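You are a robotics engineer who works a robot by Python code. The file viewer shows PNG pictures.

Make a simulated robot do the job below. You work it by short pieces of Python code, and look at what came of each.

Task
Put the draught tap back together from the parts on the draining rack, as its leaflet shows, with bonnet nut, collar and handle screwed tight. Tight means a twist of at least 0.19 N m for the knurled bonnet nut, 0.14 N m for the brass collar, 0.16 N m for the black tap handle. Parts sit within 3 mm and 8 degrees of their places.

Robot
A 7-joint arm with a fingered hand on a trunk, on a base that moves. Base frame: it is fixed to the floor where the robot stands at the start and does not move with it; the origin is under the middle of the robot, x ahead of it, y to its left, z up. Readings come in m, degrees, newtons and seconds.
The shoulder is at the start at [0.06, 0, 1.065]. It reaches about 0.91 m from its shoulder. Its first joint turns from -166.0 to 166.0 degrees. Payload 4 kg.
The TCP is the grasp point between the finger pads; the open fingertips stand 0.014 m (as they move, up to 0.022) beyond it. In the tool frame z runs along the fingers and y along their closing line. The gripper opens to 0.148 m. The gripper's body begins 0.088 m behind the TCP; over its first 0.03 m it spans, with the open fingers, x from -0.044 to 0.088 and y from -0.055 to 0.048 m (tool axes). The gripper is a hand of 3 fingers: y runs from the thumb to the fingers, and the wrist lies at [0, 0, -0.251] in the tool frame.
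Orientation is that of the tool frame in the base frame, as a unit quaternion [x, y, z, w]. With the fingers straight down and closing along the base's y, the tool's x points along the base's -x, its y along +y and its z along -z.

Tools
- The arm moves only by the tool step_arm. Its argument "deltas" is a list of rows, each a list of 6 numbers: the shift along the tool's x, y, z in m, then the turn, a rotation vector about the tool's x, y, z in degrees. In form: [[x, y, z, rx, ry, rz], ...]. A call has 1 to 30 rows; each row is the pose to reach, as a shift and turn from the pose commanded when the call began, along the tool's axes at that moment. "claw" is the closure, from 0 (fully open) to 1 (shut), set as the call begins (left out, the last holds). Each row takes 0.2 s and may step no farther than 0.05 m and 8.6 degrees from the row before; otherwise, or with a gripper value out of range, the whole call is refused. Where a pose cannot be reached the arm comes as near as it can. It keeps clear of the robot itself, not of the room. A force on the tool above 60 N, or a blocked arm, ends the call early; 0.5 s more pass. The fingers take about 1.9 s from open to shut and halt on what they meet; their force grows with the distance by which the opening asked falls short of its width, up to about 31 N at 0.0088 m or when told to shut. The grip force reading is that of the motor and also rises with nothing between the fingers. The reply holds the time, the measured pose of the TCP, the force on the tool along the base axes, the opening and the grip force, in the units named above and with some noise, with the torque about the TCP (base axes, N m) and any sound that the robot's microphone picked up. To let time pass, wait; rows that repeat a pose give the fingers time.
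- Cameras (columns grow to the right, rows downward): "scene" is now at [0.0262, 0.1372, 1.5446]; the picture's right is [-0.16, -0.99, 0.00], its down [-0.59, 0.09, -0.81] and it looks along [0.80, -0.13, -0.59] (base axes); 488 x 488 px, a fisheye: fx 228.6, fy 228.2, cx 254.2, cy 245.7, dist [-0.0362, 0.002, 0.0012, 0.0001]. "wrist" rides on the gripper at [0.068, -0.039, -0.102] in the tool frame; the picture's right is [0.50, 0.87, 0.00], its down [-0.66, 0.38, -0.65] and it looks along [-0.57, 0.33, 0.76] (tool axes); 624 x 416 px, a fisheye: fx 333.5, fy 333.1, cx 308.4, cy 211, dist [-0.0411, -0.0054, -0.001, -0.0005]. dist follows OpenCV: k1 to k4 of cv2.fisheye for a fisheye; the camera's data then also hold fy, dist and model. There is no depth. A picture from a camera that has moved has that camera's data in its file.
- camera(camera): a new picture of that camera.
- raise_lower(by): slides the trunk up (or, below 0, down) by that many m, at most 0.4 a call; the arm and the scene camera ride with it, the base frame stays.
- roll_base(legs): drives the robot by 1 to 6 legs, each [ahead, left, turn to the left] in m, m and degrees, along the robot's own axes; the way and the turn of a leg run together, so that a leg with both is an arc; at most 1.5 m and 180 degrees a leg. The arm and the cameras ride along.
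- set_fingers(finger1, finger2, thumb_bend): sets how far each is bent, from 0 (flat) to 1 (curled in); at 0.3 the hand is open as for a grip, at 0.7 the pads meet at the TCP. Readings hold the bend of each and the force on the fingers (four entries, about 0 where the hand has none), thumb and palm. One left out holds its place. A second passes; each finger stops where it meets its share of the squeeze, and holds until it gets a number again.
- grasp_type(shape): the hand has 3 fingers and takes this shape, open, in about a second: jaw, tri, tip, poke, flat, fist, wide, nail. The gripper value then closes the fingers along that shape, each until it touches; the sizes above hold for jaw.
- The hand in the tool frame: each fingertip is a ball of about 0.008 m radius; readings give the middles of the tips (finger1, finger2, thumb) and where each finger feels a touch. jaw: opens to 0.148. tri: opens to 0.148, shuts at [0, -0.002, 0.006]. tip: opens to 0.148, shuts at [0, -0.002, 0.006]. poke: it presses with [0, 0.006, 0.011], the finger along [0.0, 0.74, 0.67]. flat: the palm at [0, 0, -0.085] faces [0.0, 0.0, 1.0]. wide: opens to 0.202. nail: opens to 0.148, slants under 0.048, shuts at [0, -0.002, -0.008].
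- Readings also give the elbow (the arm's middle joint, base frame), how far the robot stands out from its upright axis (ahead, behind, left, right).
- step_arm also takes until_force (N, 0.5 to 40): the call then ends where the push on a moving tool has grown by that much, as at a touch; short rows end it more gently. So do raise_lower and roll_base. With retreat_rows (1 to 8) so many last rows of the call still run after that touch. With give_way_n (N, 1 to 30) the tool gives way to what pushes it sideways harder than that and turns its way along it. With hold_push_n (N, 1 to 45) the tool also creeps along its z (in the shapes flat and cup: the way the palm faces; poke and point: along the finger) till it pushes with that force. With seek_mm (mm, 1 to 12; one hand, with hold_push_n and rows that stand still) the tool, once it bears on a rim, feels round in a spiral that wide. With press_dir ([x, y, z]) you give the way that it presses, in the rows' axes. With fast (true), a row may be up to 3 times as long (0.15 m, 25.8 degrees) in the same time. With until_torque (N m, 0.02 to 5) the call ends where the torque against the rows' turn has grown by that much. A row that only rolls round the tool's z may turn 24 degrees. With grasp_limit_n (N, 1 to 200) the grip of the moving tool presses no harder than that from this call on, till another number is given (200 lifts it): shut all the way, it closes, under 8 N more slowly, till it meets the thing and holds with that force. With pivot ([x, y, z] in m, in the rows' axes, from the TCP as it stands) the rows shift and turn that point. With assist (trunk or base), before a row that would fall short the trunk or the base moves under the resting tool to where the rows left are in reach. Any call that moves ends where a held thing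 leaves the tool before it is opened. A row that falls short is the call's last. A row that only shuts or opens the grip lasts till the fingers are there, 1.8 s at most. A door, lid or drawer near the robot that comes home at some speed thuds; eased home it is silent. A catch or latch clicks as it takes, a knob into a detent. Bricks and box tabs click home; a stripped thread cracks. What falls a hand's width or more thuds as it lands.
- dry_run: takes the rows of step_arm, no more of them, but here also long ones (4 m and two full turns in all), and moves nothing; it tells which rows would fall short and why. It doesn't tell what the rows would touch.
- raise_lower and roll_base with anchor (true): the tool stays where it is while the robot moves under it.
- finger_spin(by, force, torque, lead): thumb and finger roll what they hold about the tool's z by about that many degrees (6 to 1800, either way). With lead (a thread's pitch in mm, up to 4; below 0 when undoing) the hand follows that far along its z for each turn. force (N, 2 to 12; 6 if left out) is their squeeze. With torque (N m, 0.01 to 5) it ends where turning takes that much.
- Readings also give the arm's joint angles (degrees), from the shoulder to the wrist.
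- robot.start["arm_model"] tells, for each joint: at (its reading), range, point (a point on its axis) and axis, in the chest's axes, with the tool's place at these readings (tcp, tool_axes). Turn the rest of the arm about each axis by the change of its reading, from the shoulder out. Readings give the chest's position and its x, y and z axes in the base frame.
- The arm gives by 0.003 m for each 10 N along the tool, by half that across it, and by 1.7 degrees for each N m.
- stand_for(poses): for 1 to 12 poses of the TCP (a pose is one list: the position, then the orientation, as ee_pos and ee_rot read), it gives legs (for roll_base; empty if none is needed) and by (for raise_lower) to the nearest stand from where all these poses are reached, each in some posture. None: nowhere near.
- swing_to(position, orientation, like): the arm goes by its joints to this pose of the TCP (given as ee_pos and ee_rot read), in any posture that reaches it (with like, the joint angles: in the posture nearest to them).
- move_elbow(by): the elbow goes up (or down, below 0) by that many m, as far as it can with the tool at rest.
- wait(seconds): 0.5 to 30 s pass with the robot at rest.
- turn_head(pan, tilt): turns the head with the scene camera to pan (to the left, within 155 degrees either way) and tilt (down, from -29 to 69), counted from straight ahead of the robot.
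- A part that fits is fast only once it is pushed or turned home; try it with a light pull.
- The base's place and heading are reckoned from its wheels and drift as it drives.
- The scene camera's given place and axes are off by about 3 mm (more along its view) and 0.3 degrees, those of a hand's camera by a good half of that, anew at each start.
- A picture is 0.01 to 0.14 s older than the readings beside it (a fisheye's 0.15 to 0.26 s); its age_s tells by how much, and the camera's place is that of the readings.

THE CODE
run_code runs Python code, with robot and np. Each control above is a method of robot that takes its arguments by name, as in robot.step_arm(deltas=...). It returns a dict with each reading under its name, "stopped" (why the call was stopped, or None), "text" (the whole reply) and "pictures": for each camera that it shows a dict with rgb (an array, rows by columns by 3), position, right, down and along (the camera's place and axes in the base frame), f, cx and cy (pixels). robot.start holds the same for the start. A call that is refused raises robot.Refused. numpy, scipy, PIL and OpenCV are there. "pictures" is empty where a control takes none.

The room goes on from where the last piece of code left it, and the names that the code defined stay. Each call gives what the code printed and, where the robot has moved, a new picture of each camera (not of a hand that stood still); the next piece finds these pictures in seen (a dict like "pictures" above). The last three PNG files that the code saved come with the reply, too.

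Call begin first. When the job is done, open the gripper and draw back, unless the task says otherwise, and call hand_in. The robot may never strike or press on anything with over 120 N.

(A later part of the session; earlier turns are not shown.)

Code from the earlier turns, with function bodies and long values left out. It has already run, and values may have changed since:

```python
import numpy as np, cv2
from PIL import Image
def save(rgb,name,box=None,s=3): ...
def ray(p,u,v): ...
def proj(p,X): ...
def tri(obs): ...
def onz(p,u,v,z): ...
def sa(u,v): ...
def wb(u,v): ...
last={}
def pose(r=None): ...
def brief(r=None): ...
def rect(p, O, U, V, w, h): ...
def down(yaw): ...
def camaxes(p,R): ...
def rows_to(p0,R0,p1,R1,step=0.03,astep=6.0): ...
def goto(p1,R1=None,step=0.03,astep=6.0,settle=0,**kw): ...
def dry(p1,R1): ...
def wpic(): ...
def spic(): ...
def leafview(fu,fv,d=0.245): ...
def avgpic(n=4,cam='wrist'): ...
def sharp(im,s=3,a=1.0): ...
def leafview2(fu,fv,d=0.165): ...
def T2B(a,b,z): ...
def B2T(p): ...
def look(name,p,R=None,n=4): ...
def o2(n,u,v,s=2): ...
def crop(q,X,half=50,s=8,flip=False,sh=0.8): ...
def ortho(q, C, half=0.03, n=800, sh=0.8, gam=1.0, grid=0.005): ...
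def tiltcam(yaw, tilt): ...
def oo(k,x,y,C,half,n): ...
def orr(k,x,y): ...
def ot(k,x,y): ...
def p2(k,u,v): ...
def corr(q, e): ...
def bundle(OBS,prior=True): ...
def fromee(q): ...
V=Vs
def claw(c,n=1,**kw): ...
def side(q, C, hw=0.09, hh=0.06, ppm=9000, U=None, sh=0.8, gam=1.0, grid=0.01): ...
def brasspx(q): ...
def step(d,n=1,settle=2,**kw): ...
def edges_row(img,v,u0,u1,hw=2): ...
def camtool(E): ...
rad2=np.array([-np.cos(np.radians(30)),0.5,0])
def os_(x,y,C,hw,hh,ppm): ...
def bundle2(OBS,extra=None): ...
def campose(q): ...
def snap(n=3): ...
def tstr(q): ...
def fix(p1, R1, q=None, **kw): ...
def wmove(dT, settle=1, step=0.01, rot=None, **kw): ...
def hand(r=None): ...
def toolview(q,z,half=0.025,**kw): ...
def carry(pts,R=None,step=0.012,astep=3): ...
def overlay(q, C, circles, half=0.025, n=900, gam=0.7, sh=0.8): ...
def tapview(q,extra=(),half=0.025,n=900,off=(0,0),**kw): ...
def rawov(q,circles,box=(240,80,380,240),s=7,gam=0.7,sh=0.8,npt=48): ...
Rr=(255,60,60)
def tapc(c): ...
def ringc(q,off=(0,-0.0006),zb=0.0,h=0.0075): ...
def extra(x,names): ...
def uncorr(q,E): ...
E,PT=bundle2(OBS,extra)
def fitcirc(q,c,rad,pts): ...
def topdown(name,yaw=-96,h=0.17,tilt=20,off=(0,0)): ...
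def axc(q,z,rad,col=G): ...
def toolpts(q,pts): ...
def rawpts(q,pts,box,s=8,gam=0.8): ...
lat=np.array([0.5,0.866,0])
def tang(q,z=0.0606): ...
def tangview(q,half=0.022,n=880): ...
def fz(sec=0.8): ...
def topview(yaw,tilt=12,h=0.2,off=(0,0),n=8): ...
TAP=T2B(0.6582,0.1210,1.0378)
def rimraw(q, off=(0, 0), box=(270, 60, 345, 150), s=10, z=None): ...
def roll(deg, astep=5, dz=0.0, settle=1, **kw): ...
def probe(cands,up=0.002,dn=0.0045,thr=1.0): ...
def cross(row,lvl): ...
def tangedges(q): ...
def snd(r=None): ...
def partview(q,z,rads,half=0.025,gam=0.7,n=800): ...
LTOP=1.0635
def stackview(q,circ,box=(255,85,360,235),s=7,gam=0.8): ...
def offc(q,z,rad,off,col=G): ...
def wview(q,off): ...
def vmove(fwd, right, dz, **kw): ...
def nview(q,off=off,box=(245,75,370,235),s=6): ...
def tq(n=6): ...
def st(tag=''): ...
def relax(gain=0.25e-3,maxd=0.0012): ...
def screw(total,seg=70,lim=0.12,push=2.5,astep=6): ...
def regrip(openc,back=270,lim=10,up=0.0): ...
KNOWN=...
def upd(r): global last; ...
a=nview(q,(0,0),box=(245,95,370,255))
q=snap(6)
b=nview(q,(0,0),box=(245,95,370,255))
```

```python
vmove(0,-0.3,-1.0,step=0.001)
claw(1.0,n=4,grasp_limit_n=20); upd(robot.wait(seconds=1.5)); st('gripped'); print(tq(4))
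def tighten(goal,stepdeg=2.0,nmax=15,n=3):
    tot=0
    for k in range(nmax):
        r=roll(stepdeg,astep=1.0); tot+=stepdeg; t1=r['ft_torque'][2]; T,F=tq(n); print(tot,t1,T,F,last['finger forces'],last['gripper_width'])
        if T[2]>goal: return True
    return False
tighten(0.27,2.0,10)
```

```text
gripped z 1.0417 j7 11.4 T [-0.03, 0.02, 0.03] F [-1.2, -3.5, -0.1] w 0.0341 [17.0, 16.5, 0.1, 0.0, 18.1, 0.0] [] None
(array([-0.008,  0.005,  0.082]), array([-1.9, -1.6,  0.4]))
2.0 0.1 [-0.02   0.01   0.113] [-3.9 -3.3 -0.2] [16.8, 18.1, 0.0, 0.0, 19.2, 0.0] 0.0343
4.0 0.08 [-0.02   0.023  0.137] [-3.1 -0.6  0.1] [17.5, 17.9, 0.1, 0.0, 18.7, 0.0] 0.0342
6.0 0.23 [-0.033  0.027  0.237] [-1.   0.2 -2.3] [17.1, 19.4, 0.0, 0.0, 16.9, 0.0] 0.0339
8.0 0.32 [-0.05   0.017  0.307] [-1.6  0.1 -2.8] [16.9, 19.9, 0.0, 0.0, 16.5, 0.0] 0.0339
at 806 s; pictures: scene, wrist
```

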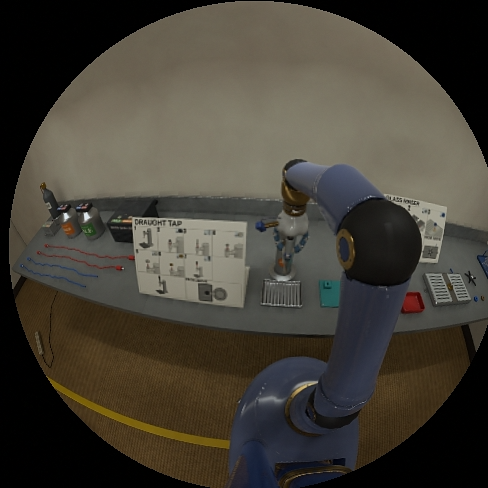

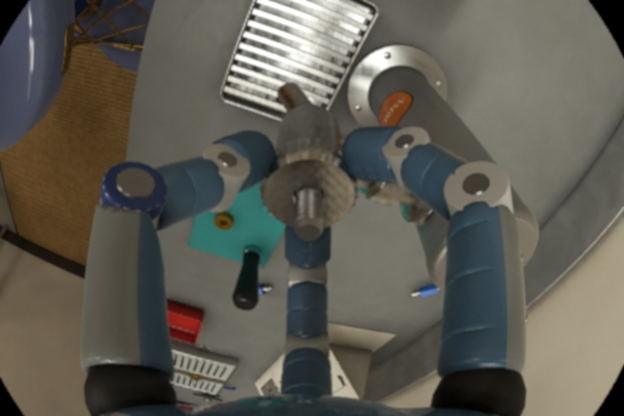

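```python
print(tq(4))
claw(0.68,n=3); st('open')
vmove(0,0,65,step=0.008)
YC=13
goto(T2B(0.64,-0.06,1.10),down(YC),astep=8)
upd(robot.grasp_type(shape='nail')); claw(0.745,grasp_limit_n=200)
BR_=T2B(0.6366,-0.1156,0.8375)
goto(np.r_[BR_[:2],0.95],down(YC))
goto(np.r_[BR_[:2],0.88],down(YC),until_force=3)
fix(np.r_[BR_[:2],0.86],down(YC),until_force=3)
q=snap(6); print(tstr(q)); hand()
Image.fromarray(partview(q,0.8375,[0.013,0.005])).save('a.png')
```

```text
(array([-0.028,  0.002,  0.33 ]), array([-0.7,  1.1, -2.5]))
open z 1.044 j7 19.0 T [-0.02, -0.01, 0.0] F [-0.3, 0.1, -0.2] w 0.0479 [0.0, 0.1, 0.1, 0.0, 0.0, 0.0] [] None
tcp(T) [ 0.6364 -0.1161  0.8608] tilt(a,b) 0.12 -0.14 yaw 13.02
w 0.0378 ff 0.2 [0.1, 0.0, 0.0, 0.0, 0.0, 0.0] tips [[0.0233, 0.0141, -0.0084], [-0.0229, 0.0132, -0.0081], [0.0, -0.0274, -0.0072]] touch None F [-0.02, -0.05, -0.04] stop None
at 824 s; pictures: scene, wrist, a.png
```

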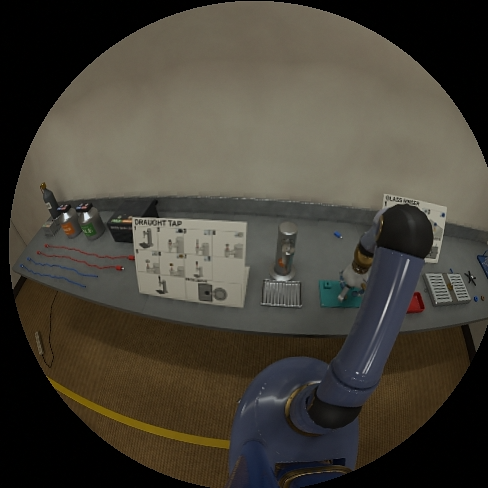

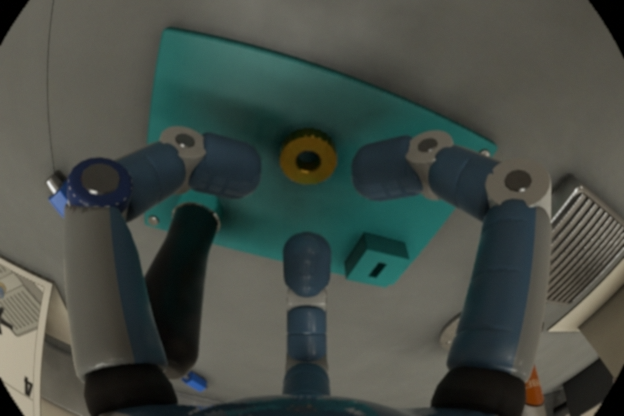

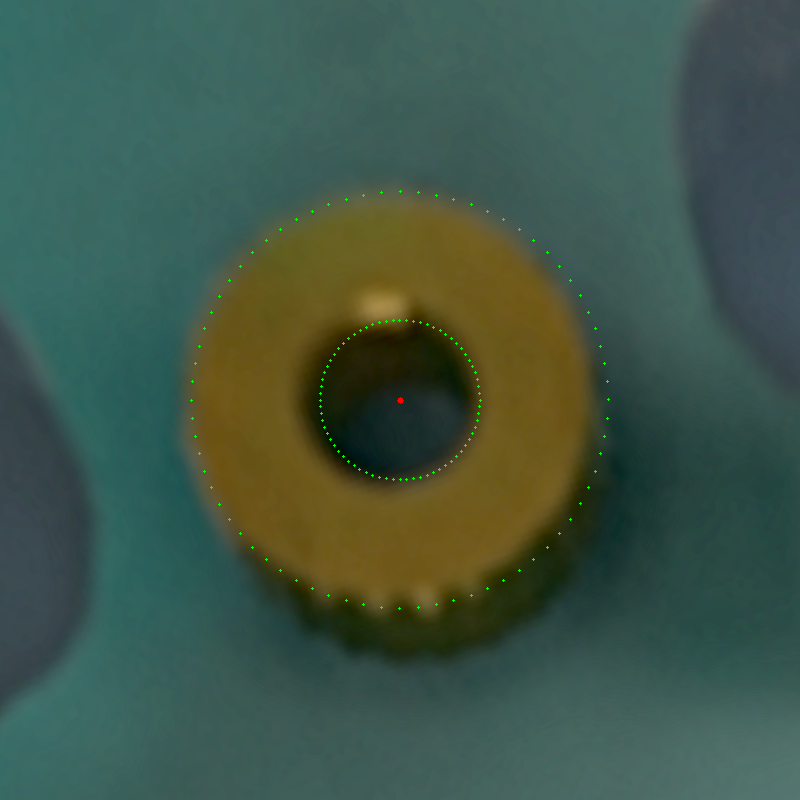

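```python
wmove([0.0003,0.0007,-0.022],step=0.002,until_force=2.5); brief()
r=wmove([0,0,-0.013],step=0.001,until_force=2.5); brief(); hand()
q=snap(6); print(tstr(q))
Image.fromarray(partview(q,0.8375,[0.013,0.005])).save('a.png')
```

```text
t 827.0 pos [0.6277, 0.154, 0.8399] rot [-0.113, 0.994, -0.001, 0.002] F [0.0, 0.3, 0.6] T [-0.04, -0.01, 0.02] w 0.0378 ff 0.1 stop None
t 830.5 pos [0.6281, 0.1542, 0.8268] rot [-0.113, 0.994, -0.001, 0.003] F [-0.4, -0.2, 1.0] T [0.0, 0.03, 0.02] w 0.0378 ff 0.1 stop stopped in row 14: the force on the tool changed by as much as was asked; the commanded pose now lies on the row's line, as far along as the tool got
w 0.0378 ff 0.1 [0.3, 0.2, 0.0, 0.1, 0.3, 0.1] tips [[0.0233, 0.0141, -0.0084], [-0.0229, 0.0132, -0.0081], [0.0, -0.0274, -0.0072]] touch [None, None, [-0.0007, -0.0271, 0.0]] F [-0.4, -0.2, 1.0] stop stopped in row 14: the force on the tool changed by as much as was asked; the commanded pose now lies on the row's line, as far along as the tool got
tcp(T) [ 0.636 -0.115  0.829] tilt(a,b) 0.18 -0.16 yaw 13.05
at 831 s; pictures: scene, wrist, a.png
```

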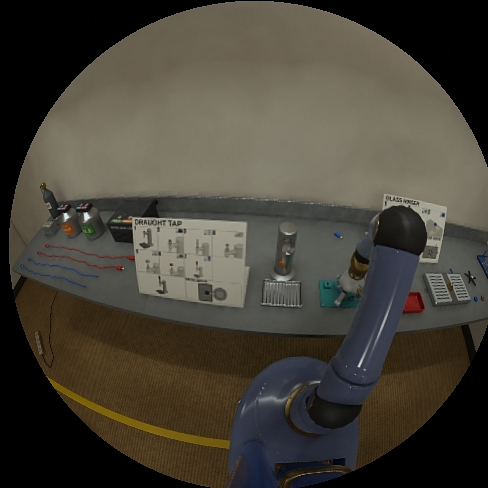

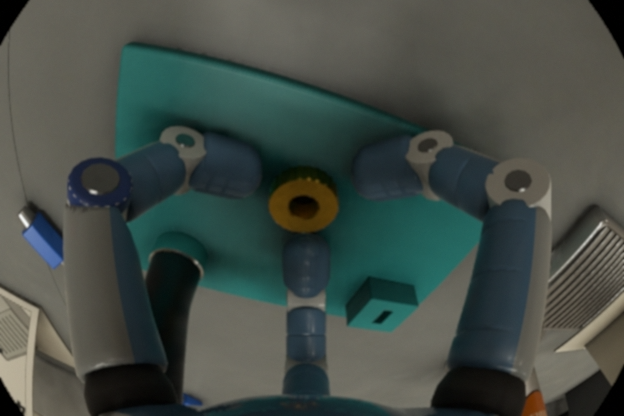

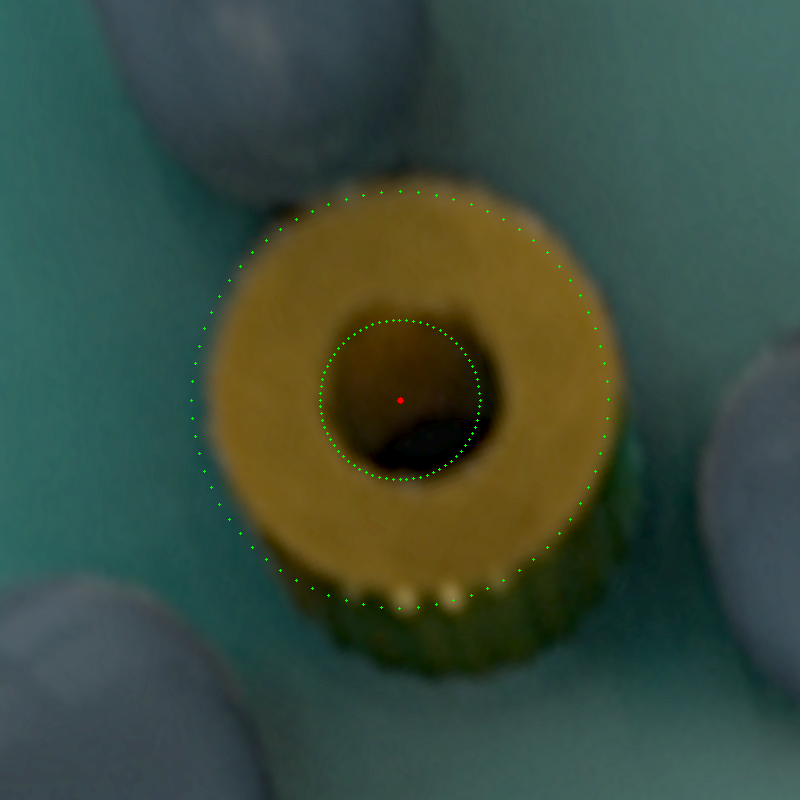

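```python
wmove([0.0004,-0.0009,0.0003],step=0.0005)
r=claw(1.0,n=4,grasp_limit_n=7,hold_push_n=2); hand()
q0=snap(4); hand(); print(tstr(q0))
wmove([0,0,0.008],step=0.003); hand()
upd(robot.wait(seconds=5))
q1=snap(4); hand()
Image.fromarray(np.hstack([partview(q,q['tcp'][0][2]+0.009,[0.013,0.005],0.022) for q in (q0,q1)])).save('a.png')
```

```text
w 0.0234 ff 7.0 [6.0, 6.4, 0.0, 0.0, 5.8, 0.0] tips [[0.0154, 0.008, -0.0093], [-0.0156, 0.0092, -0.0096], [-0.0003, -0.0189, -0.0092]] touch [[0.0107, 0.0054, -0.0075], [-0.0127, 0.0059, -0.0081], [-0.0015, -0.0155, -0.0079]] F [0.34, 0.09, 0.98] stop None
w 0.0234 ff 7.0 [5.8, 6.1, 0.1, 0.0, 5.7, 0.0] tips [[0.0154, 0.008, -0.0093], [-0.0156, 0.0092, -0.0096], [-0.0003, -0.0189, -0.0092]] touch [[0.0107, 0.0062, -0.0082], [-0.0128, 0.0057, -0.0084], [-0.0011, -0.015, -0.0082]] F [-0.09, -0.39, 2.86] stop None
tcp(T) [ 0.637  -0.1152  0.8273] tilt(a,b) 0.26 -0.21 yaw 13.02
w 0.0229 ff 7.0 [4.6, 5.1, 0.1, 0.1, 4.5, 0.0] tips [[0.0154, 0.008, -0.0093], [-0.0156, 0.0092, -0.0096], [-0.0003, -0.0189, -0.0092]] touch [[0.0109, 0.0066, -0.0091], [-0.0118, 0.0049, -0.0094], [-0.0009, -0.0149, -0.009]] F [-0.3, -0.1, 0.4] stop None
w 0.0226 ff 6.9 [4.1, 5.4, 0.0, 0.0, 5.3, 0.0] tips [[0.0154, 0.008, -0.0093], [-0.0156, 0.0078, -0.0093], [0.0005, -0.02, -0.0071]] touch [[0.0097, 0.0057, -0.0093], [-0.0124, 0.0041, -0.0092], [-0.0008, -0.0135, -0.0084]] F [0.12, -0.05, -0.63] stop None
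at 841 s; pictures: scene, wrist, a.png
```

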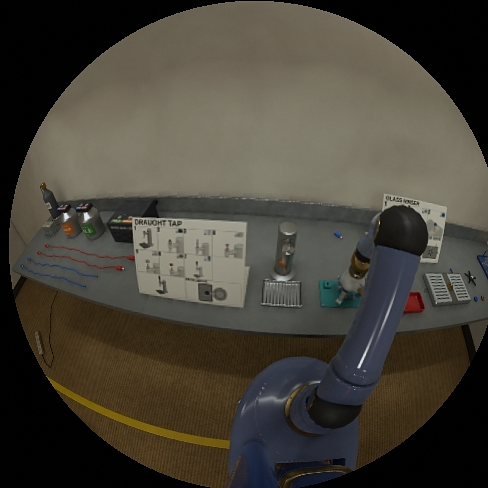

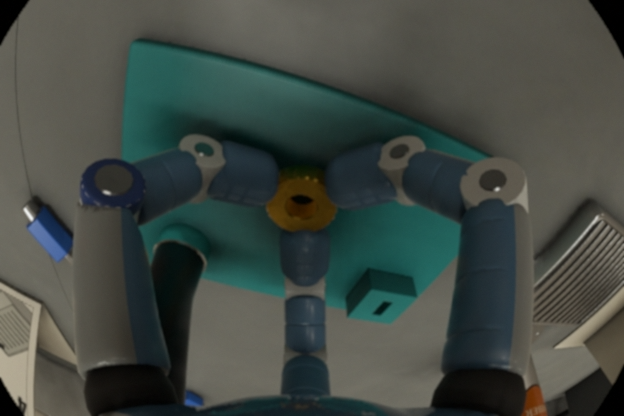

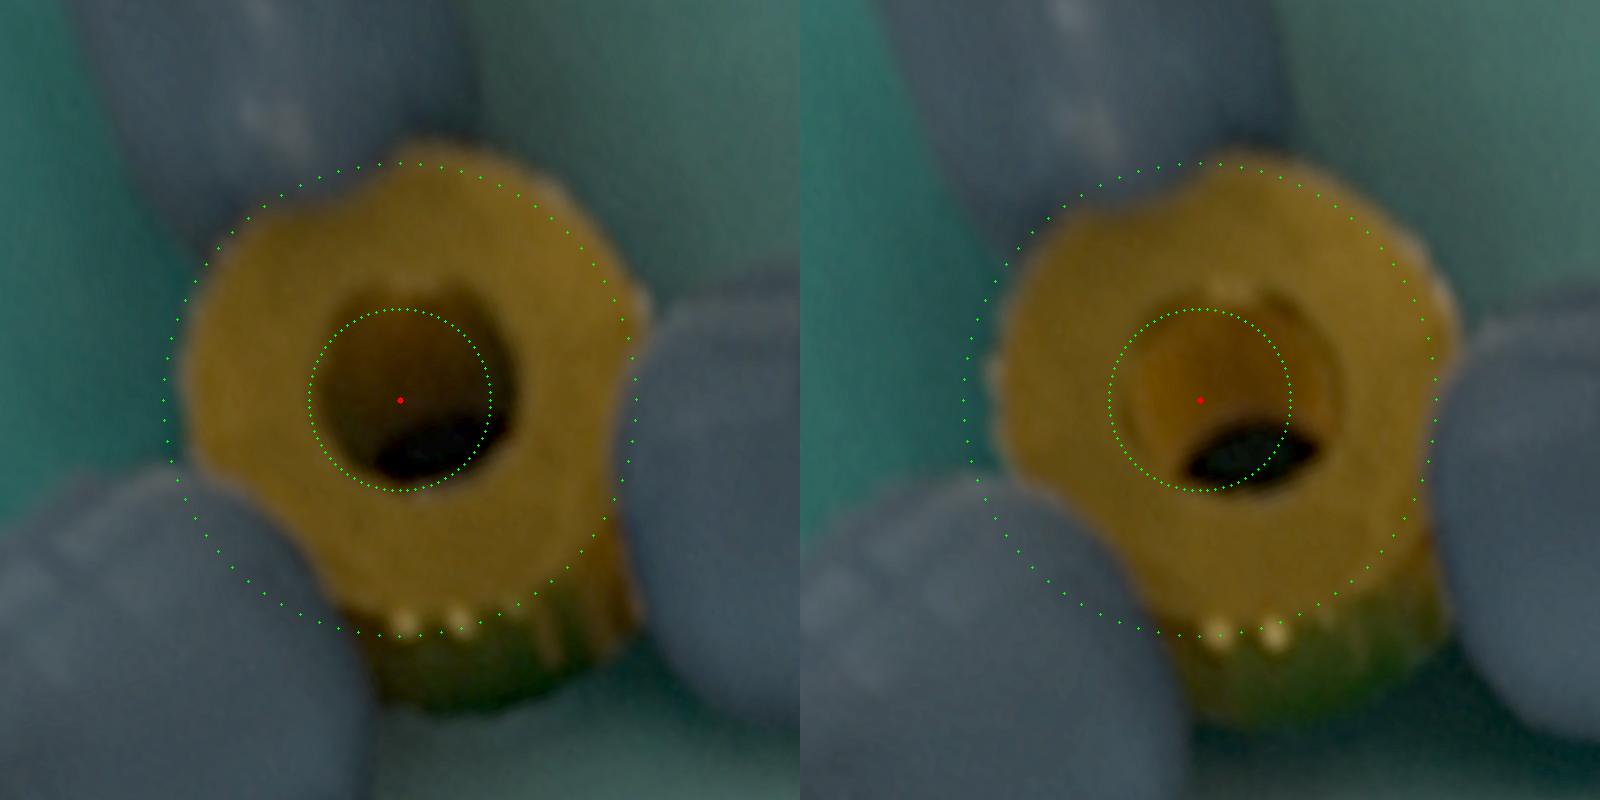

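```python
r=wmove([0,0,0.11],step=0.008); hand()
ok=carry([T2B(0.645,-0.03,1.09)],down(35),step=0.015)
YS=54
def vdir():
    p0,R0=pose(); f=B2T(R0.apply(rad2)); r_=B2T(R0.apply(lat)); return f[:2],r_[:2]
tgt=TAP+T2B(0.0018*np.cos(np.radians(150)),0.0018*np.sin(np.radians(150)),0)
if ok: ok=carry([np.r_[tgt[:2],1.095]],down(YS),step=0.015); hand()
fix(np.r_[tgt[:2],1.092],down(YS))
def cview(q,fr,box=(250,95,365,240),s=7,h=0.009):
    f,r_=vdir(); o=(f*fr[0]+r_*fr[1])/1000; zt=q['tcp'][0][2]
    return stackview(q,[offc(q,zt+h,0.0055,o,Rr),offc(q,zt+h,0.013,o,Rr),offc(q,zt,0.013,o,Rr),offc(q,LTOP,0.004,o),offc(q,1.043,0.006,o),offc(q,1.043,0.017,o)],box=box,s=s)
q=snap(8); print(tstr(q)); hand()
Image.fromarray(cview(q,(0,-1.8))).save('a.png')
```

```text
w 0.0226 ff 6.7 [3.2, 4.8, 0.1, 0.0, 5.3, 0.0] tips [[0.0158, 0.0082, -0.009], [-0.0159, 0.0096, -0.0095], [0.0004, -0.0201, -0.0086]] touch [[0.0097, 0.0049, -0.0086], [-0.0127, 0.0051, -0.0086], [-0.0013, -0.0135, -0.0089]] F [1.4, 0.3, -0.6] stop None
w 0.0228 ff 7.1 [3.9, 5.1, 0.0, 0.0, 5.5, 0.0] tips [[0.0148, 0.0081, -0.0095], [-0.0159, 0.0096, -0.0095], [0.0003, -0.019, -0.0095]] touch [[0.0102, 0.0049, -0.0093], [-0.0111, 0.0049, -0.0093], [-0.0008, -0.0141, -0.0094]] F [-0.4, 0.5, -0.5] stop None
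tcp(T) [0.6589 0.1228 1.0923] tilt(a,b) -0.03 0.30 yaw 54.07
w 0.0228 ff 7.1 [3.9, 5.0, 0.1, 0.0, 5.6, 0.0] tips [[0.0148, 0.0081, -0.0095], [-0.0159, 0.0096, -0.0095], [0.0003, -0.019, -0.0095]] touch [[0.0105, 0.0049, -0.0097], [-0.0126, 0.0047, -0.0089], [-0.0007, -0.0146, -0.0093]] F [0.01, -0.02, -0.13] stop None
at 851 s; pictures: scene, wrist, a.png
```

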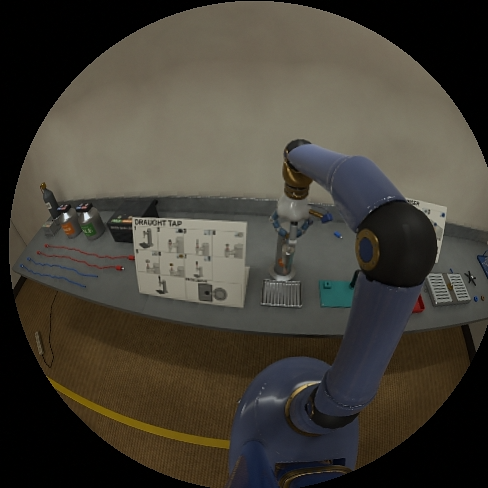

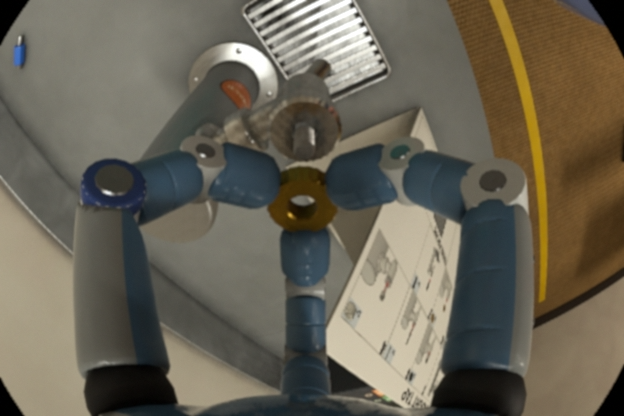

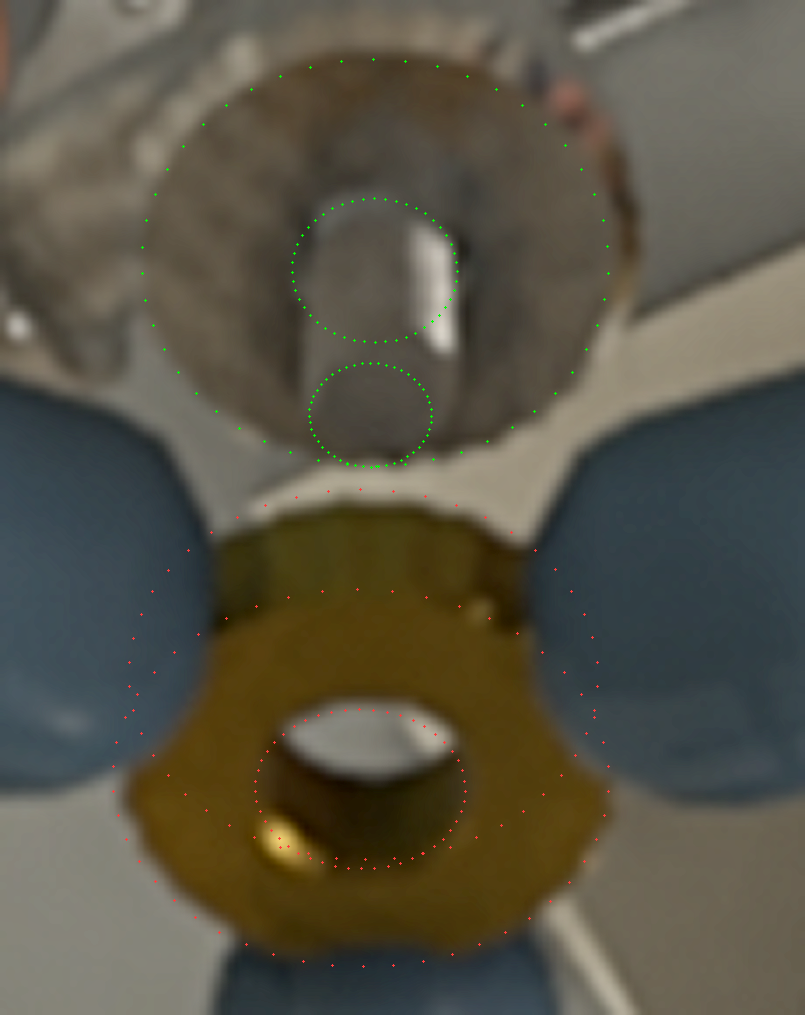

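```python
vmove(-0.4,0.3,-14,step=0.003,until_force=2.5)
q=snap(8); print(tstr(q)); a=cview(q,(0,-1.5))
vmove(0,0,-10,step=0.002,until_force=2.5)
q=snap(8); print(tstr(q)); b=cview(q,(0,-1.5)); hand()
Image.fromarray(np.hstack([a,b])).save('a.png')
```

```text
tcp(T) [0.659  0.1221 1.0776] tilt(a,b) -0.10 0.24 yaw 54.13
tcp(T) [0.6586 0.1213 1.0675] tilt(a,b) -0.02 0.34 yaw 54.22
w 0.0228 ff 6.6 [3.6, 5.3, 0.0, 0.0, 5.6, 0.1] tips [[0.0148, 0.0081, -0.0095], [-0.0176, 0.0084, -0.0087], [0.0003, -0.019, -0.0095]] touch [[0.0104, 0.0048, -0.0093], [-0.0127, 0.0042, -0.0085], [-0.0011, -0.0139, -0.0094]] F [-0.21, -0.15, -0.57] stop None
at 855 s; pictures: scene, wrist, a.png
```

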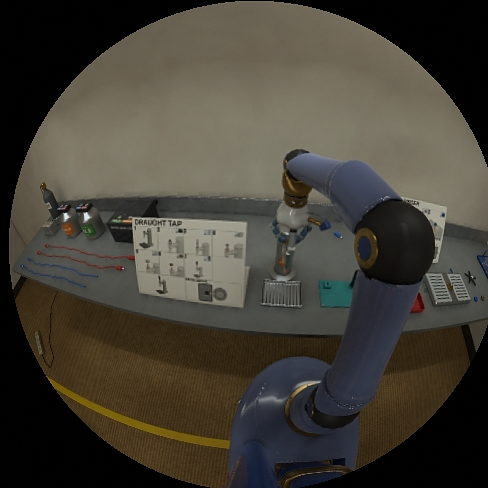

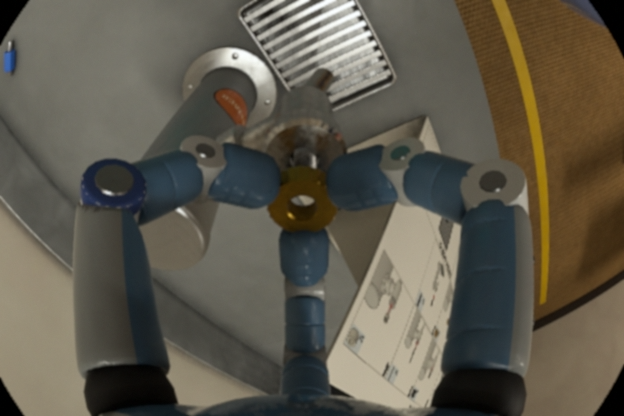

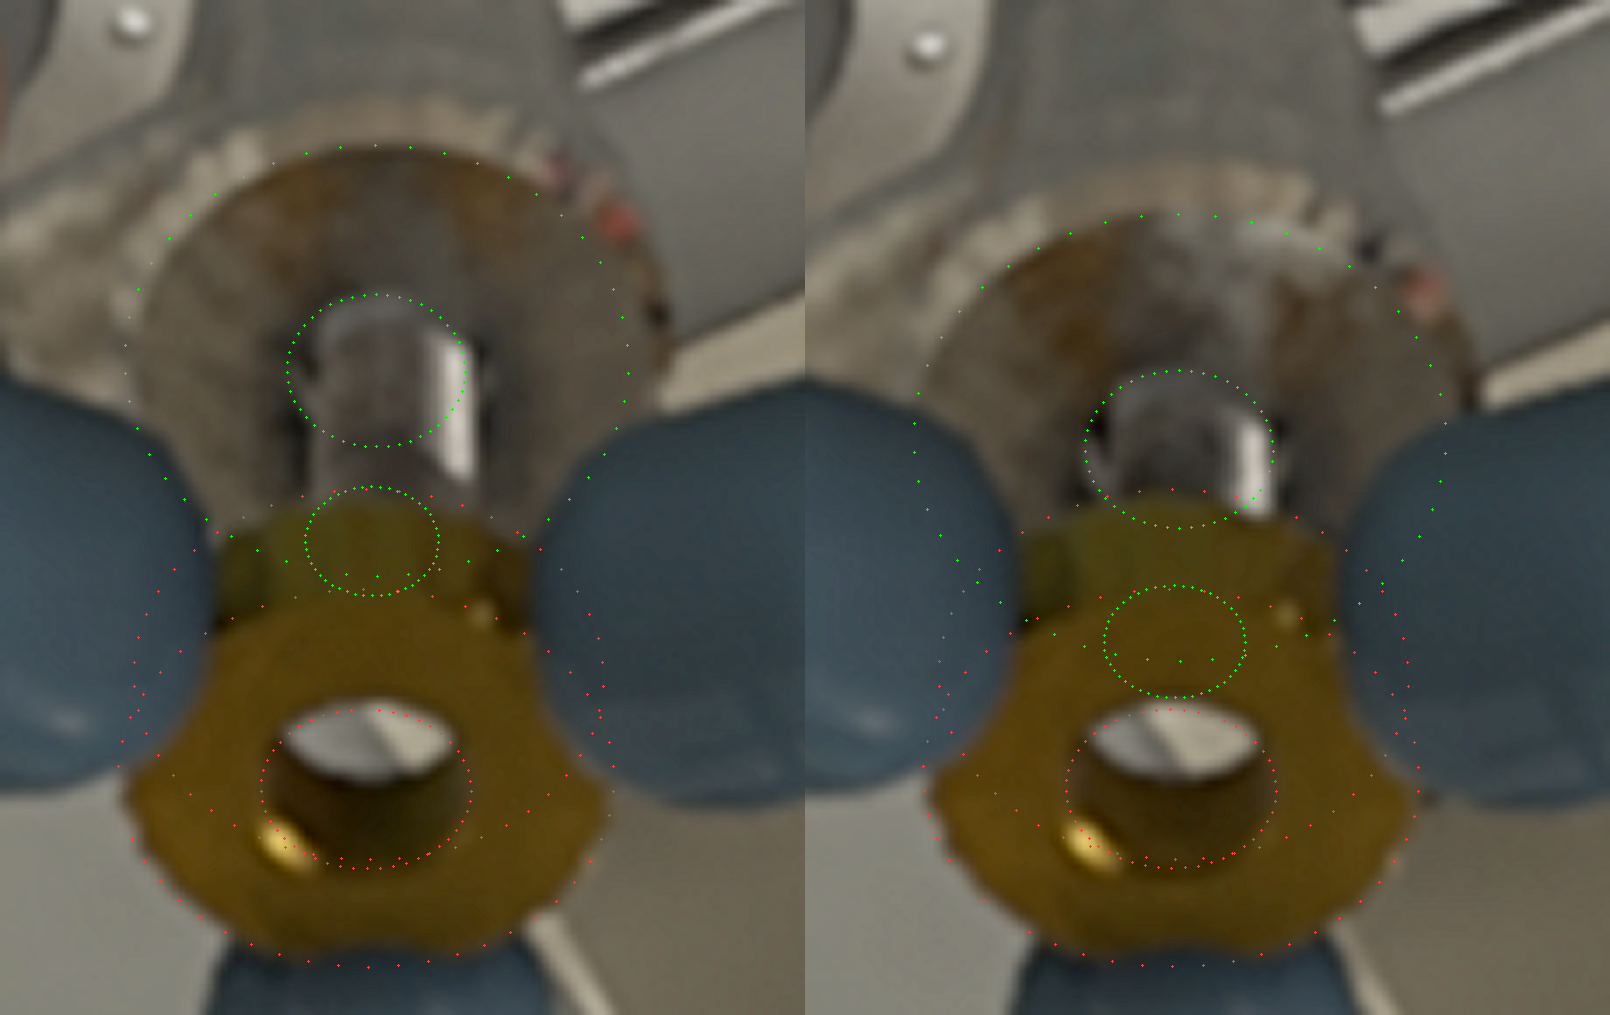

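```python
vmove(-0.2,0.8,-1.5,step=0.001)
q=snap(8); print(tstr(q)); a=cview(q,(0,-1.5))
r=vmove(0,0,-8,step=0.0005,until_force=2.2); st(); print(fz())
q=snap(8); print(tstr(q)); b=cview(q,(0,-1.5)); hand()
Image.fromarray(np.hstack([a,b])).save('a.png')
```

```text
tcp(T) [0.6583 0.1223 1.0655] tilt(a,b) 0.05 0.22 yaw 54.18
 z 1.0577 j7 -105.2 T [0.02, -0.01, -0.02] F [-0.5, 0.1, -1.1] w 0.023 [3.5, 4.5, 0.0, 0.1, 4.8, 0.0] [] None
[-0.21  0.08 -0.39]
tcp(T) [0.6576 0.1218 1.0579] tilt(a,b) -0.00 0.21 yaw 54.18
w 0.0232 ff 6.7 [3.6, 5.6, 0.1, 0.1, 5.2, 0.0] tips [[0.0148, 0.0081, -0.0095], [-0.0158, 0.0079, -0.0097], [-0.0003, -0.0205, -0.0086]] touch [[0.0099, 0.0044, -0.0095], [-0.0121, 0.005, -0.0093], [-0.0011, -0.0137, -0.0101]] F [0.05, 0.36, -0.49] stop None
at 862 s; pictures: scene, wrist, a.png
```

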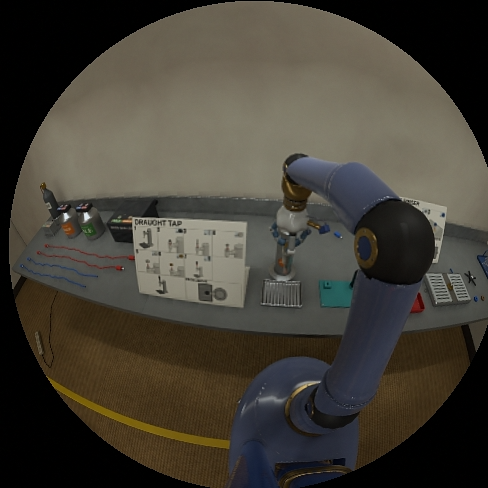

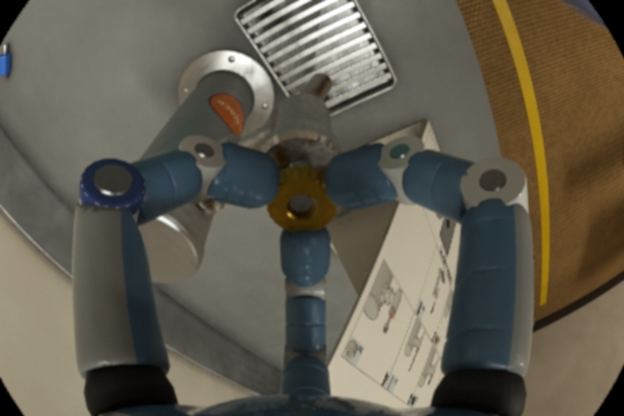

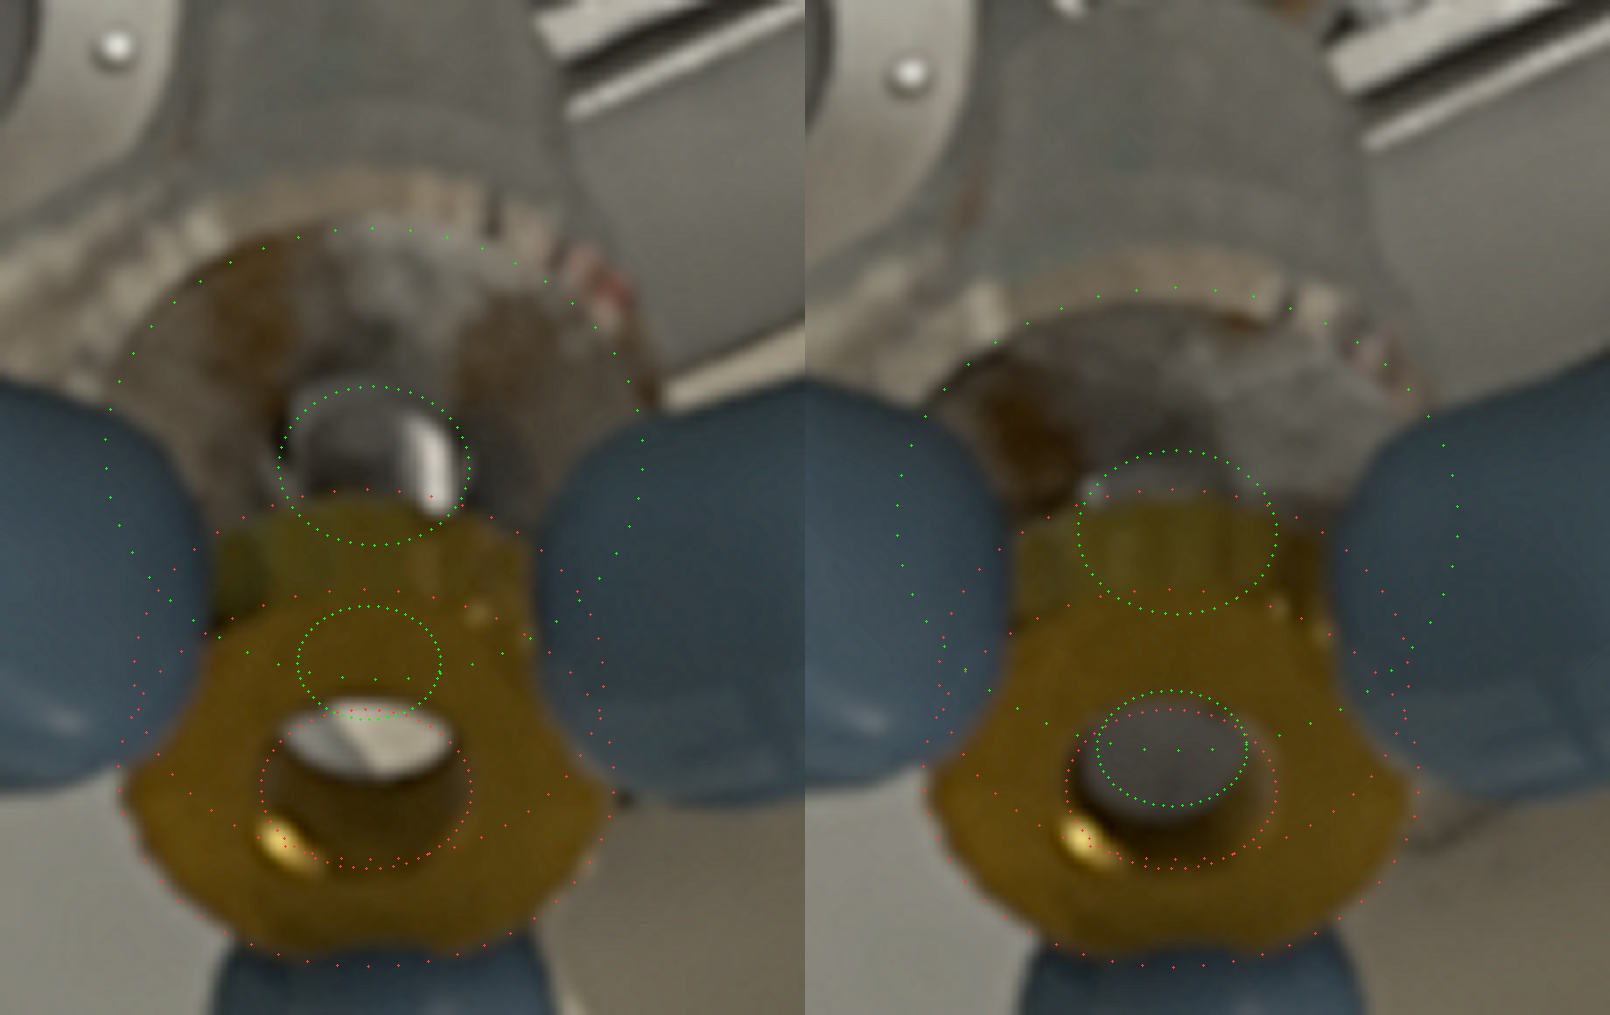

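```python
r=vmove(0.2,-0.2,-13,step=0.0005,until_force=2.2); st(); print(fz())
q=snap(8); print(tstr(q)); b=cview(q,(0,-1.5),box=(250,105,365,250)); hand()
Image.fromarray(b).save('a.png')
```

```text
z 1.053 j7 -105.1 T [-0.02, 0.0, 0.04] F [-0.3, -0.3, 1.7] w 0.0232 [3.8, 5.2, 0.1, 0.0, 6.0, 0.1] [] stopped in row 14: the force on the tool changed by as much as was asked; the commanded pose now lies on the row's line, as far along as the tool got
[-0.2  -0.14  1.31]
tcp(T) [0.657  0.1217 1.0529] tilt(a,b) 0.03 0.21 yaw 54.17
w 0.0232 ff 6.8 [3.8, 5.2, 0.0, 0.0, 6.1, 0.0] tips [[0.0148, 0.0081, -0.0095], [-0.0158, 0.0079, -0.0097], [-0.0003, -0.0205, -0.0086]] touch [[0.0103, 0.0046, -0.0089], [-0.0122, 0.0036, -0.0095], [-0.0011, -0.0139, -0.0085]] F [-0.13, -0.36, 0.91] stop None
at 866 s; pictures: scene, wrist, a.png
```

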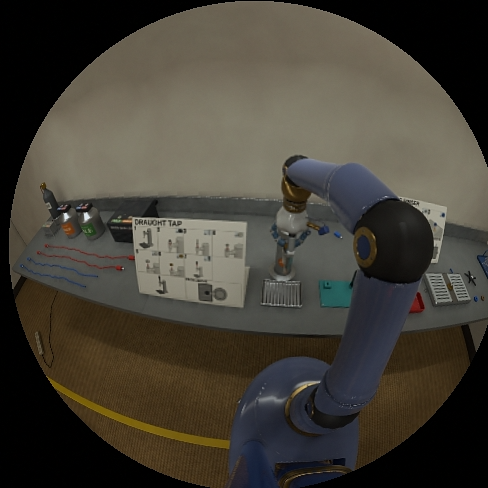

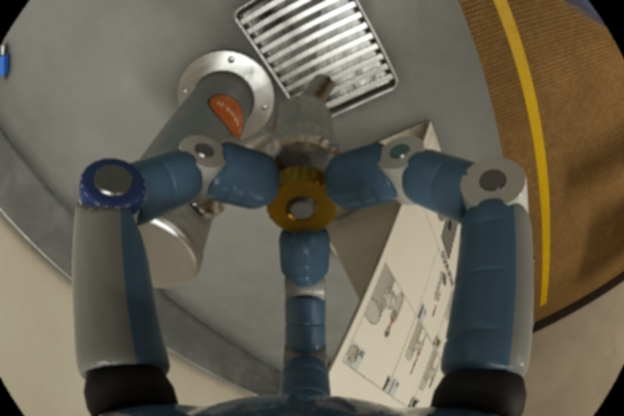

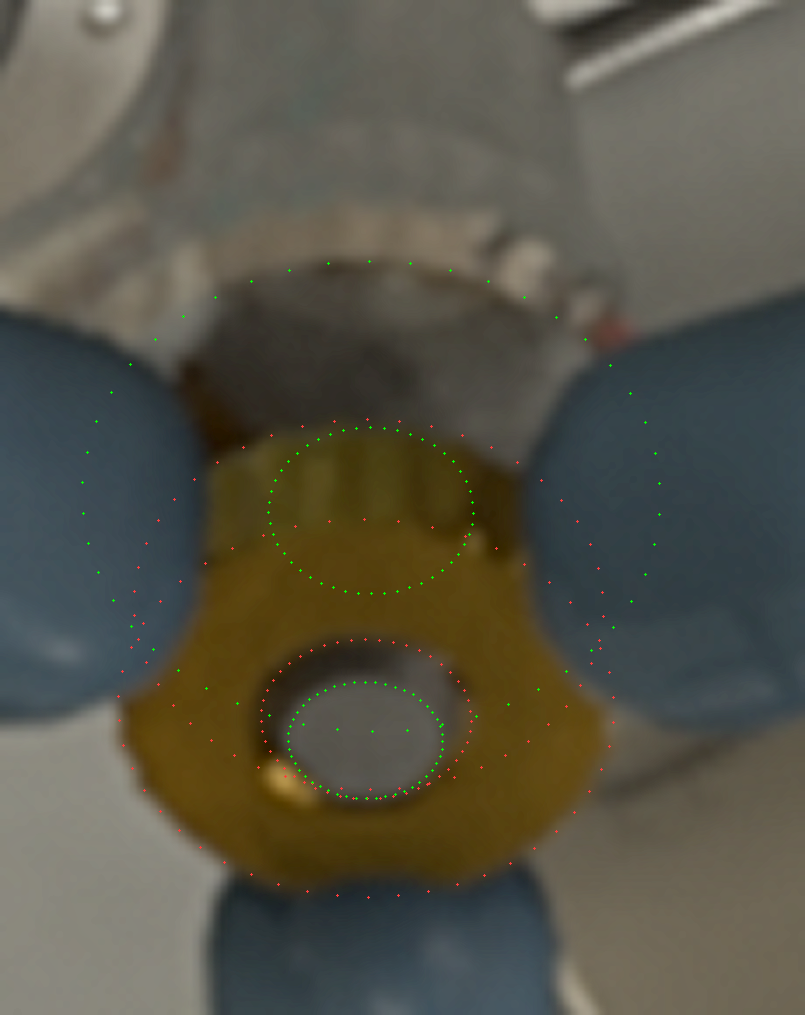

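```python
piv=[float(x) for x in (-0.0016*lat+np.array([0,0,-0.005]))]
for k in range(3):
    r=roll(80,astep=6,hold_push_n=2,until_torque=0.09,pivot=piv); st('fwd')
    if r['stopped']: break
    relax()
print(tq())
q=snap(8); print(tstr(q)); b=cview(q,(0,-1.5),box=(250,105,365,250)); hand()
Image.fromarray(b).save('a.png')
```

```text
fwd z 1.0512 j7 -27.3 T [-0.01, 0.05, 0.03] F [0.6, -1.6, 0.2] w 0.0234 [3.5, 6.3, 0.0, 0.1, 6.2, 0.0] [] None
fwd z 1.0521 j7 49.5 T [0.0, 0.0, 0.01] F [0.1, -1.0, -0.2] w 0.0233 [3.6, 5.9, 0.1, 0.0, 5.2, 0.0] [] None
fwd z 1.0505 j7 126.3 T [-0.02, -0.02, 0.01] F [0.5, -0.2, 1.8] w 0.0236 [3.8, 5.3, 0.0, 0.0, 5.1, 0.0] [] None
(array([0.002, 0.002, 0.027]), array([-0.3, -0.1,  1.7]))
tcp(T) [0.6589 0.1206 1.0523] tilt(a,b) -0.13 0.04 yaw 174.05
w 0.0236 ff 6.3 [3.3, 6.0, 0.0, 0.0, 5.0, 0.0] tips [[0.0144, 0.0094, -0.0087], [-0.0166, 0.0077, -0.0088], [-0.0003, -0.0205, -0.0086]] touch [[0.0101, 0.0059, -0.0094], [-0.0123, 0.0036, -0.0093], [-0.0011, -0.0135, -0.0093]] F [0.5, -0.64, 1.9] stop None
at 880 s; pictures: scene, wrist, a.png
```

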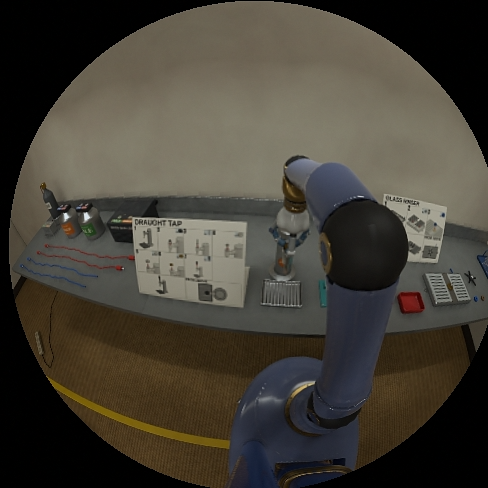

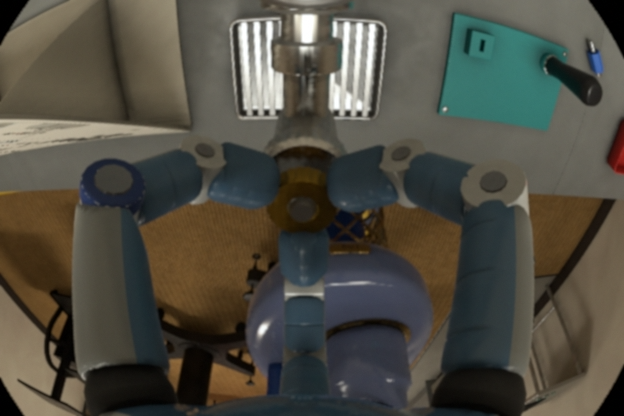

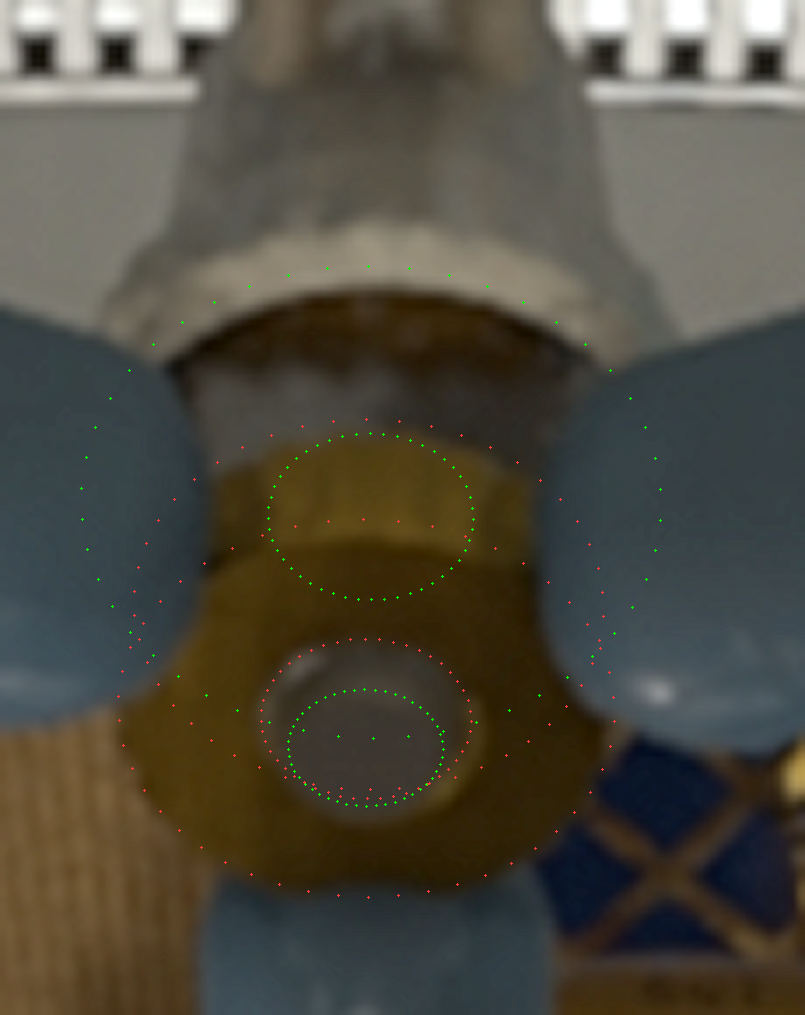

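```python
claw(0.76,n=3)
vmove(0.3,-1.5,0,step=0.001)
for a in (125,125): r=roll(-a,astep=12,until_torque=0.1); st('rew')
q=snap(8); print(tstr(q)); b=cview(q,(0,0),box=(250,105,365,250)); hand()
Image.fromarray(b).save('a.png')
```

```text
rew z 1.0501 j7 6.5 T [-0.03, -0.01, 0.01] F [-0.5, 0.3, 0.5] w 0.0347 [0.1, 0.0, 0.1, 0.0, 0.0, 0.0] [] None
rew z 1.0504 j7 -113.9 T [0.01, 0.0, 0.01] F [0.0, 0.1, 0.5] w 0.0347 [0.0, 0.1, 0.0, 0.1, 0.0, 0.0] [] None
tcp(T) [0.6587 0.1205 1.0502] tilt(a,b) 0.24 0.04 yaw 64.13
w 0.0347 ff 0.0 [0.0, 0.1, 0.0, 0.0, 0.0, 0.0] tips [[0.022, 0.0135, -0.0079], [-0.0218, 0.0122, -0.0091], [0.001, -0.0252, -0.008]] touch None F [0.13, -0.21, 0.1] stop None
at 888 s; pictures: scene, wrist, a.png
```

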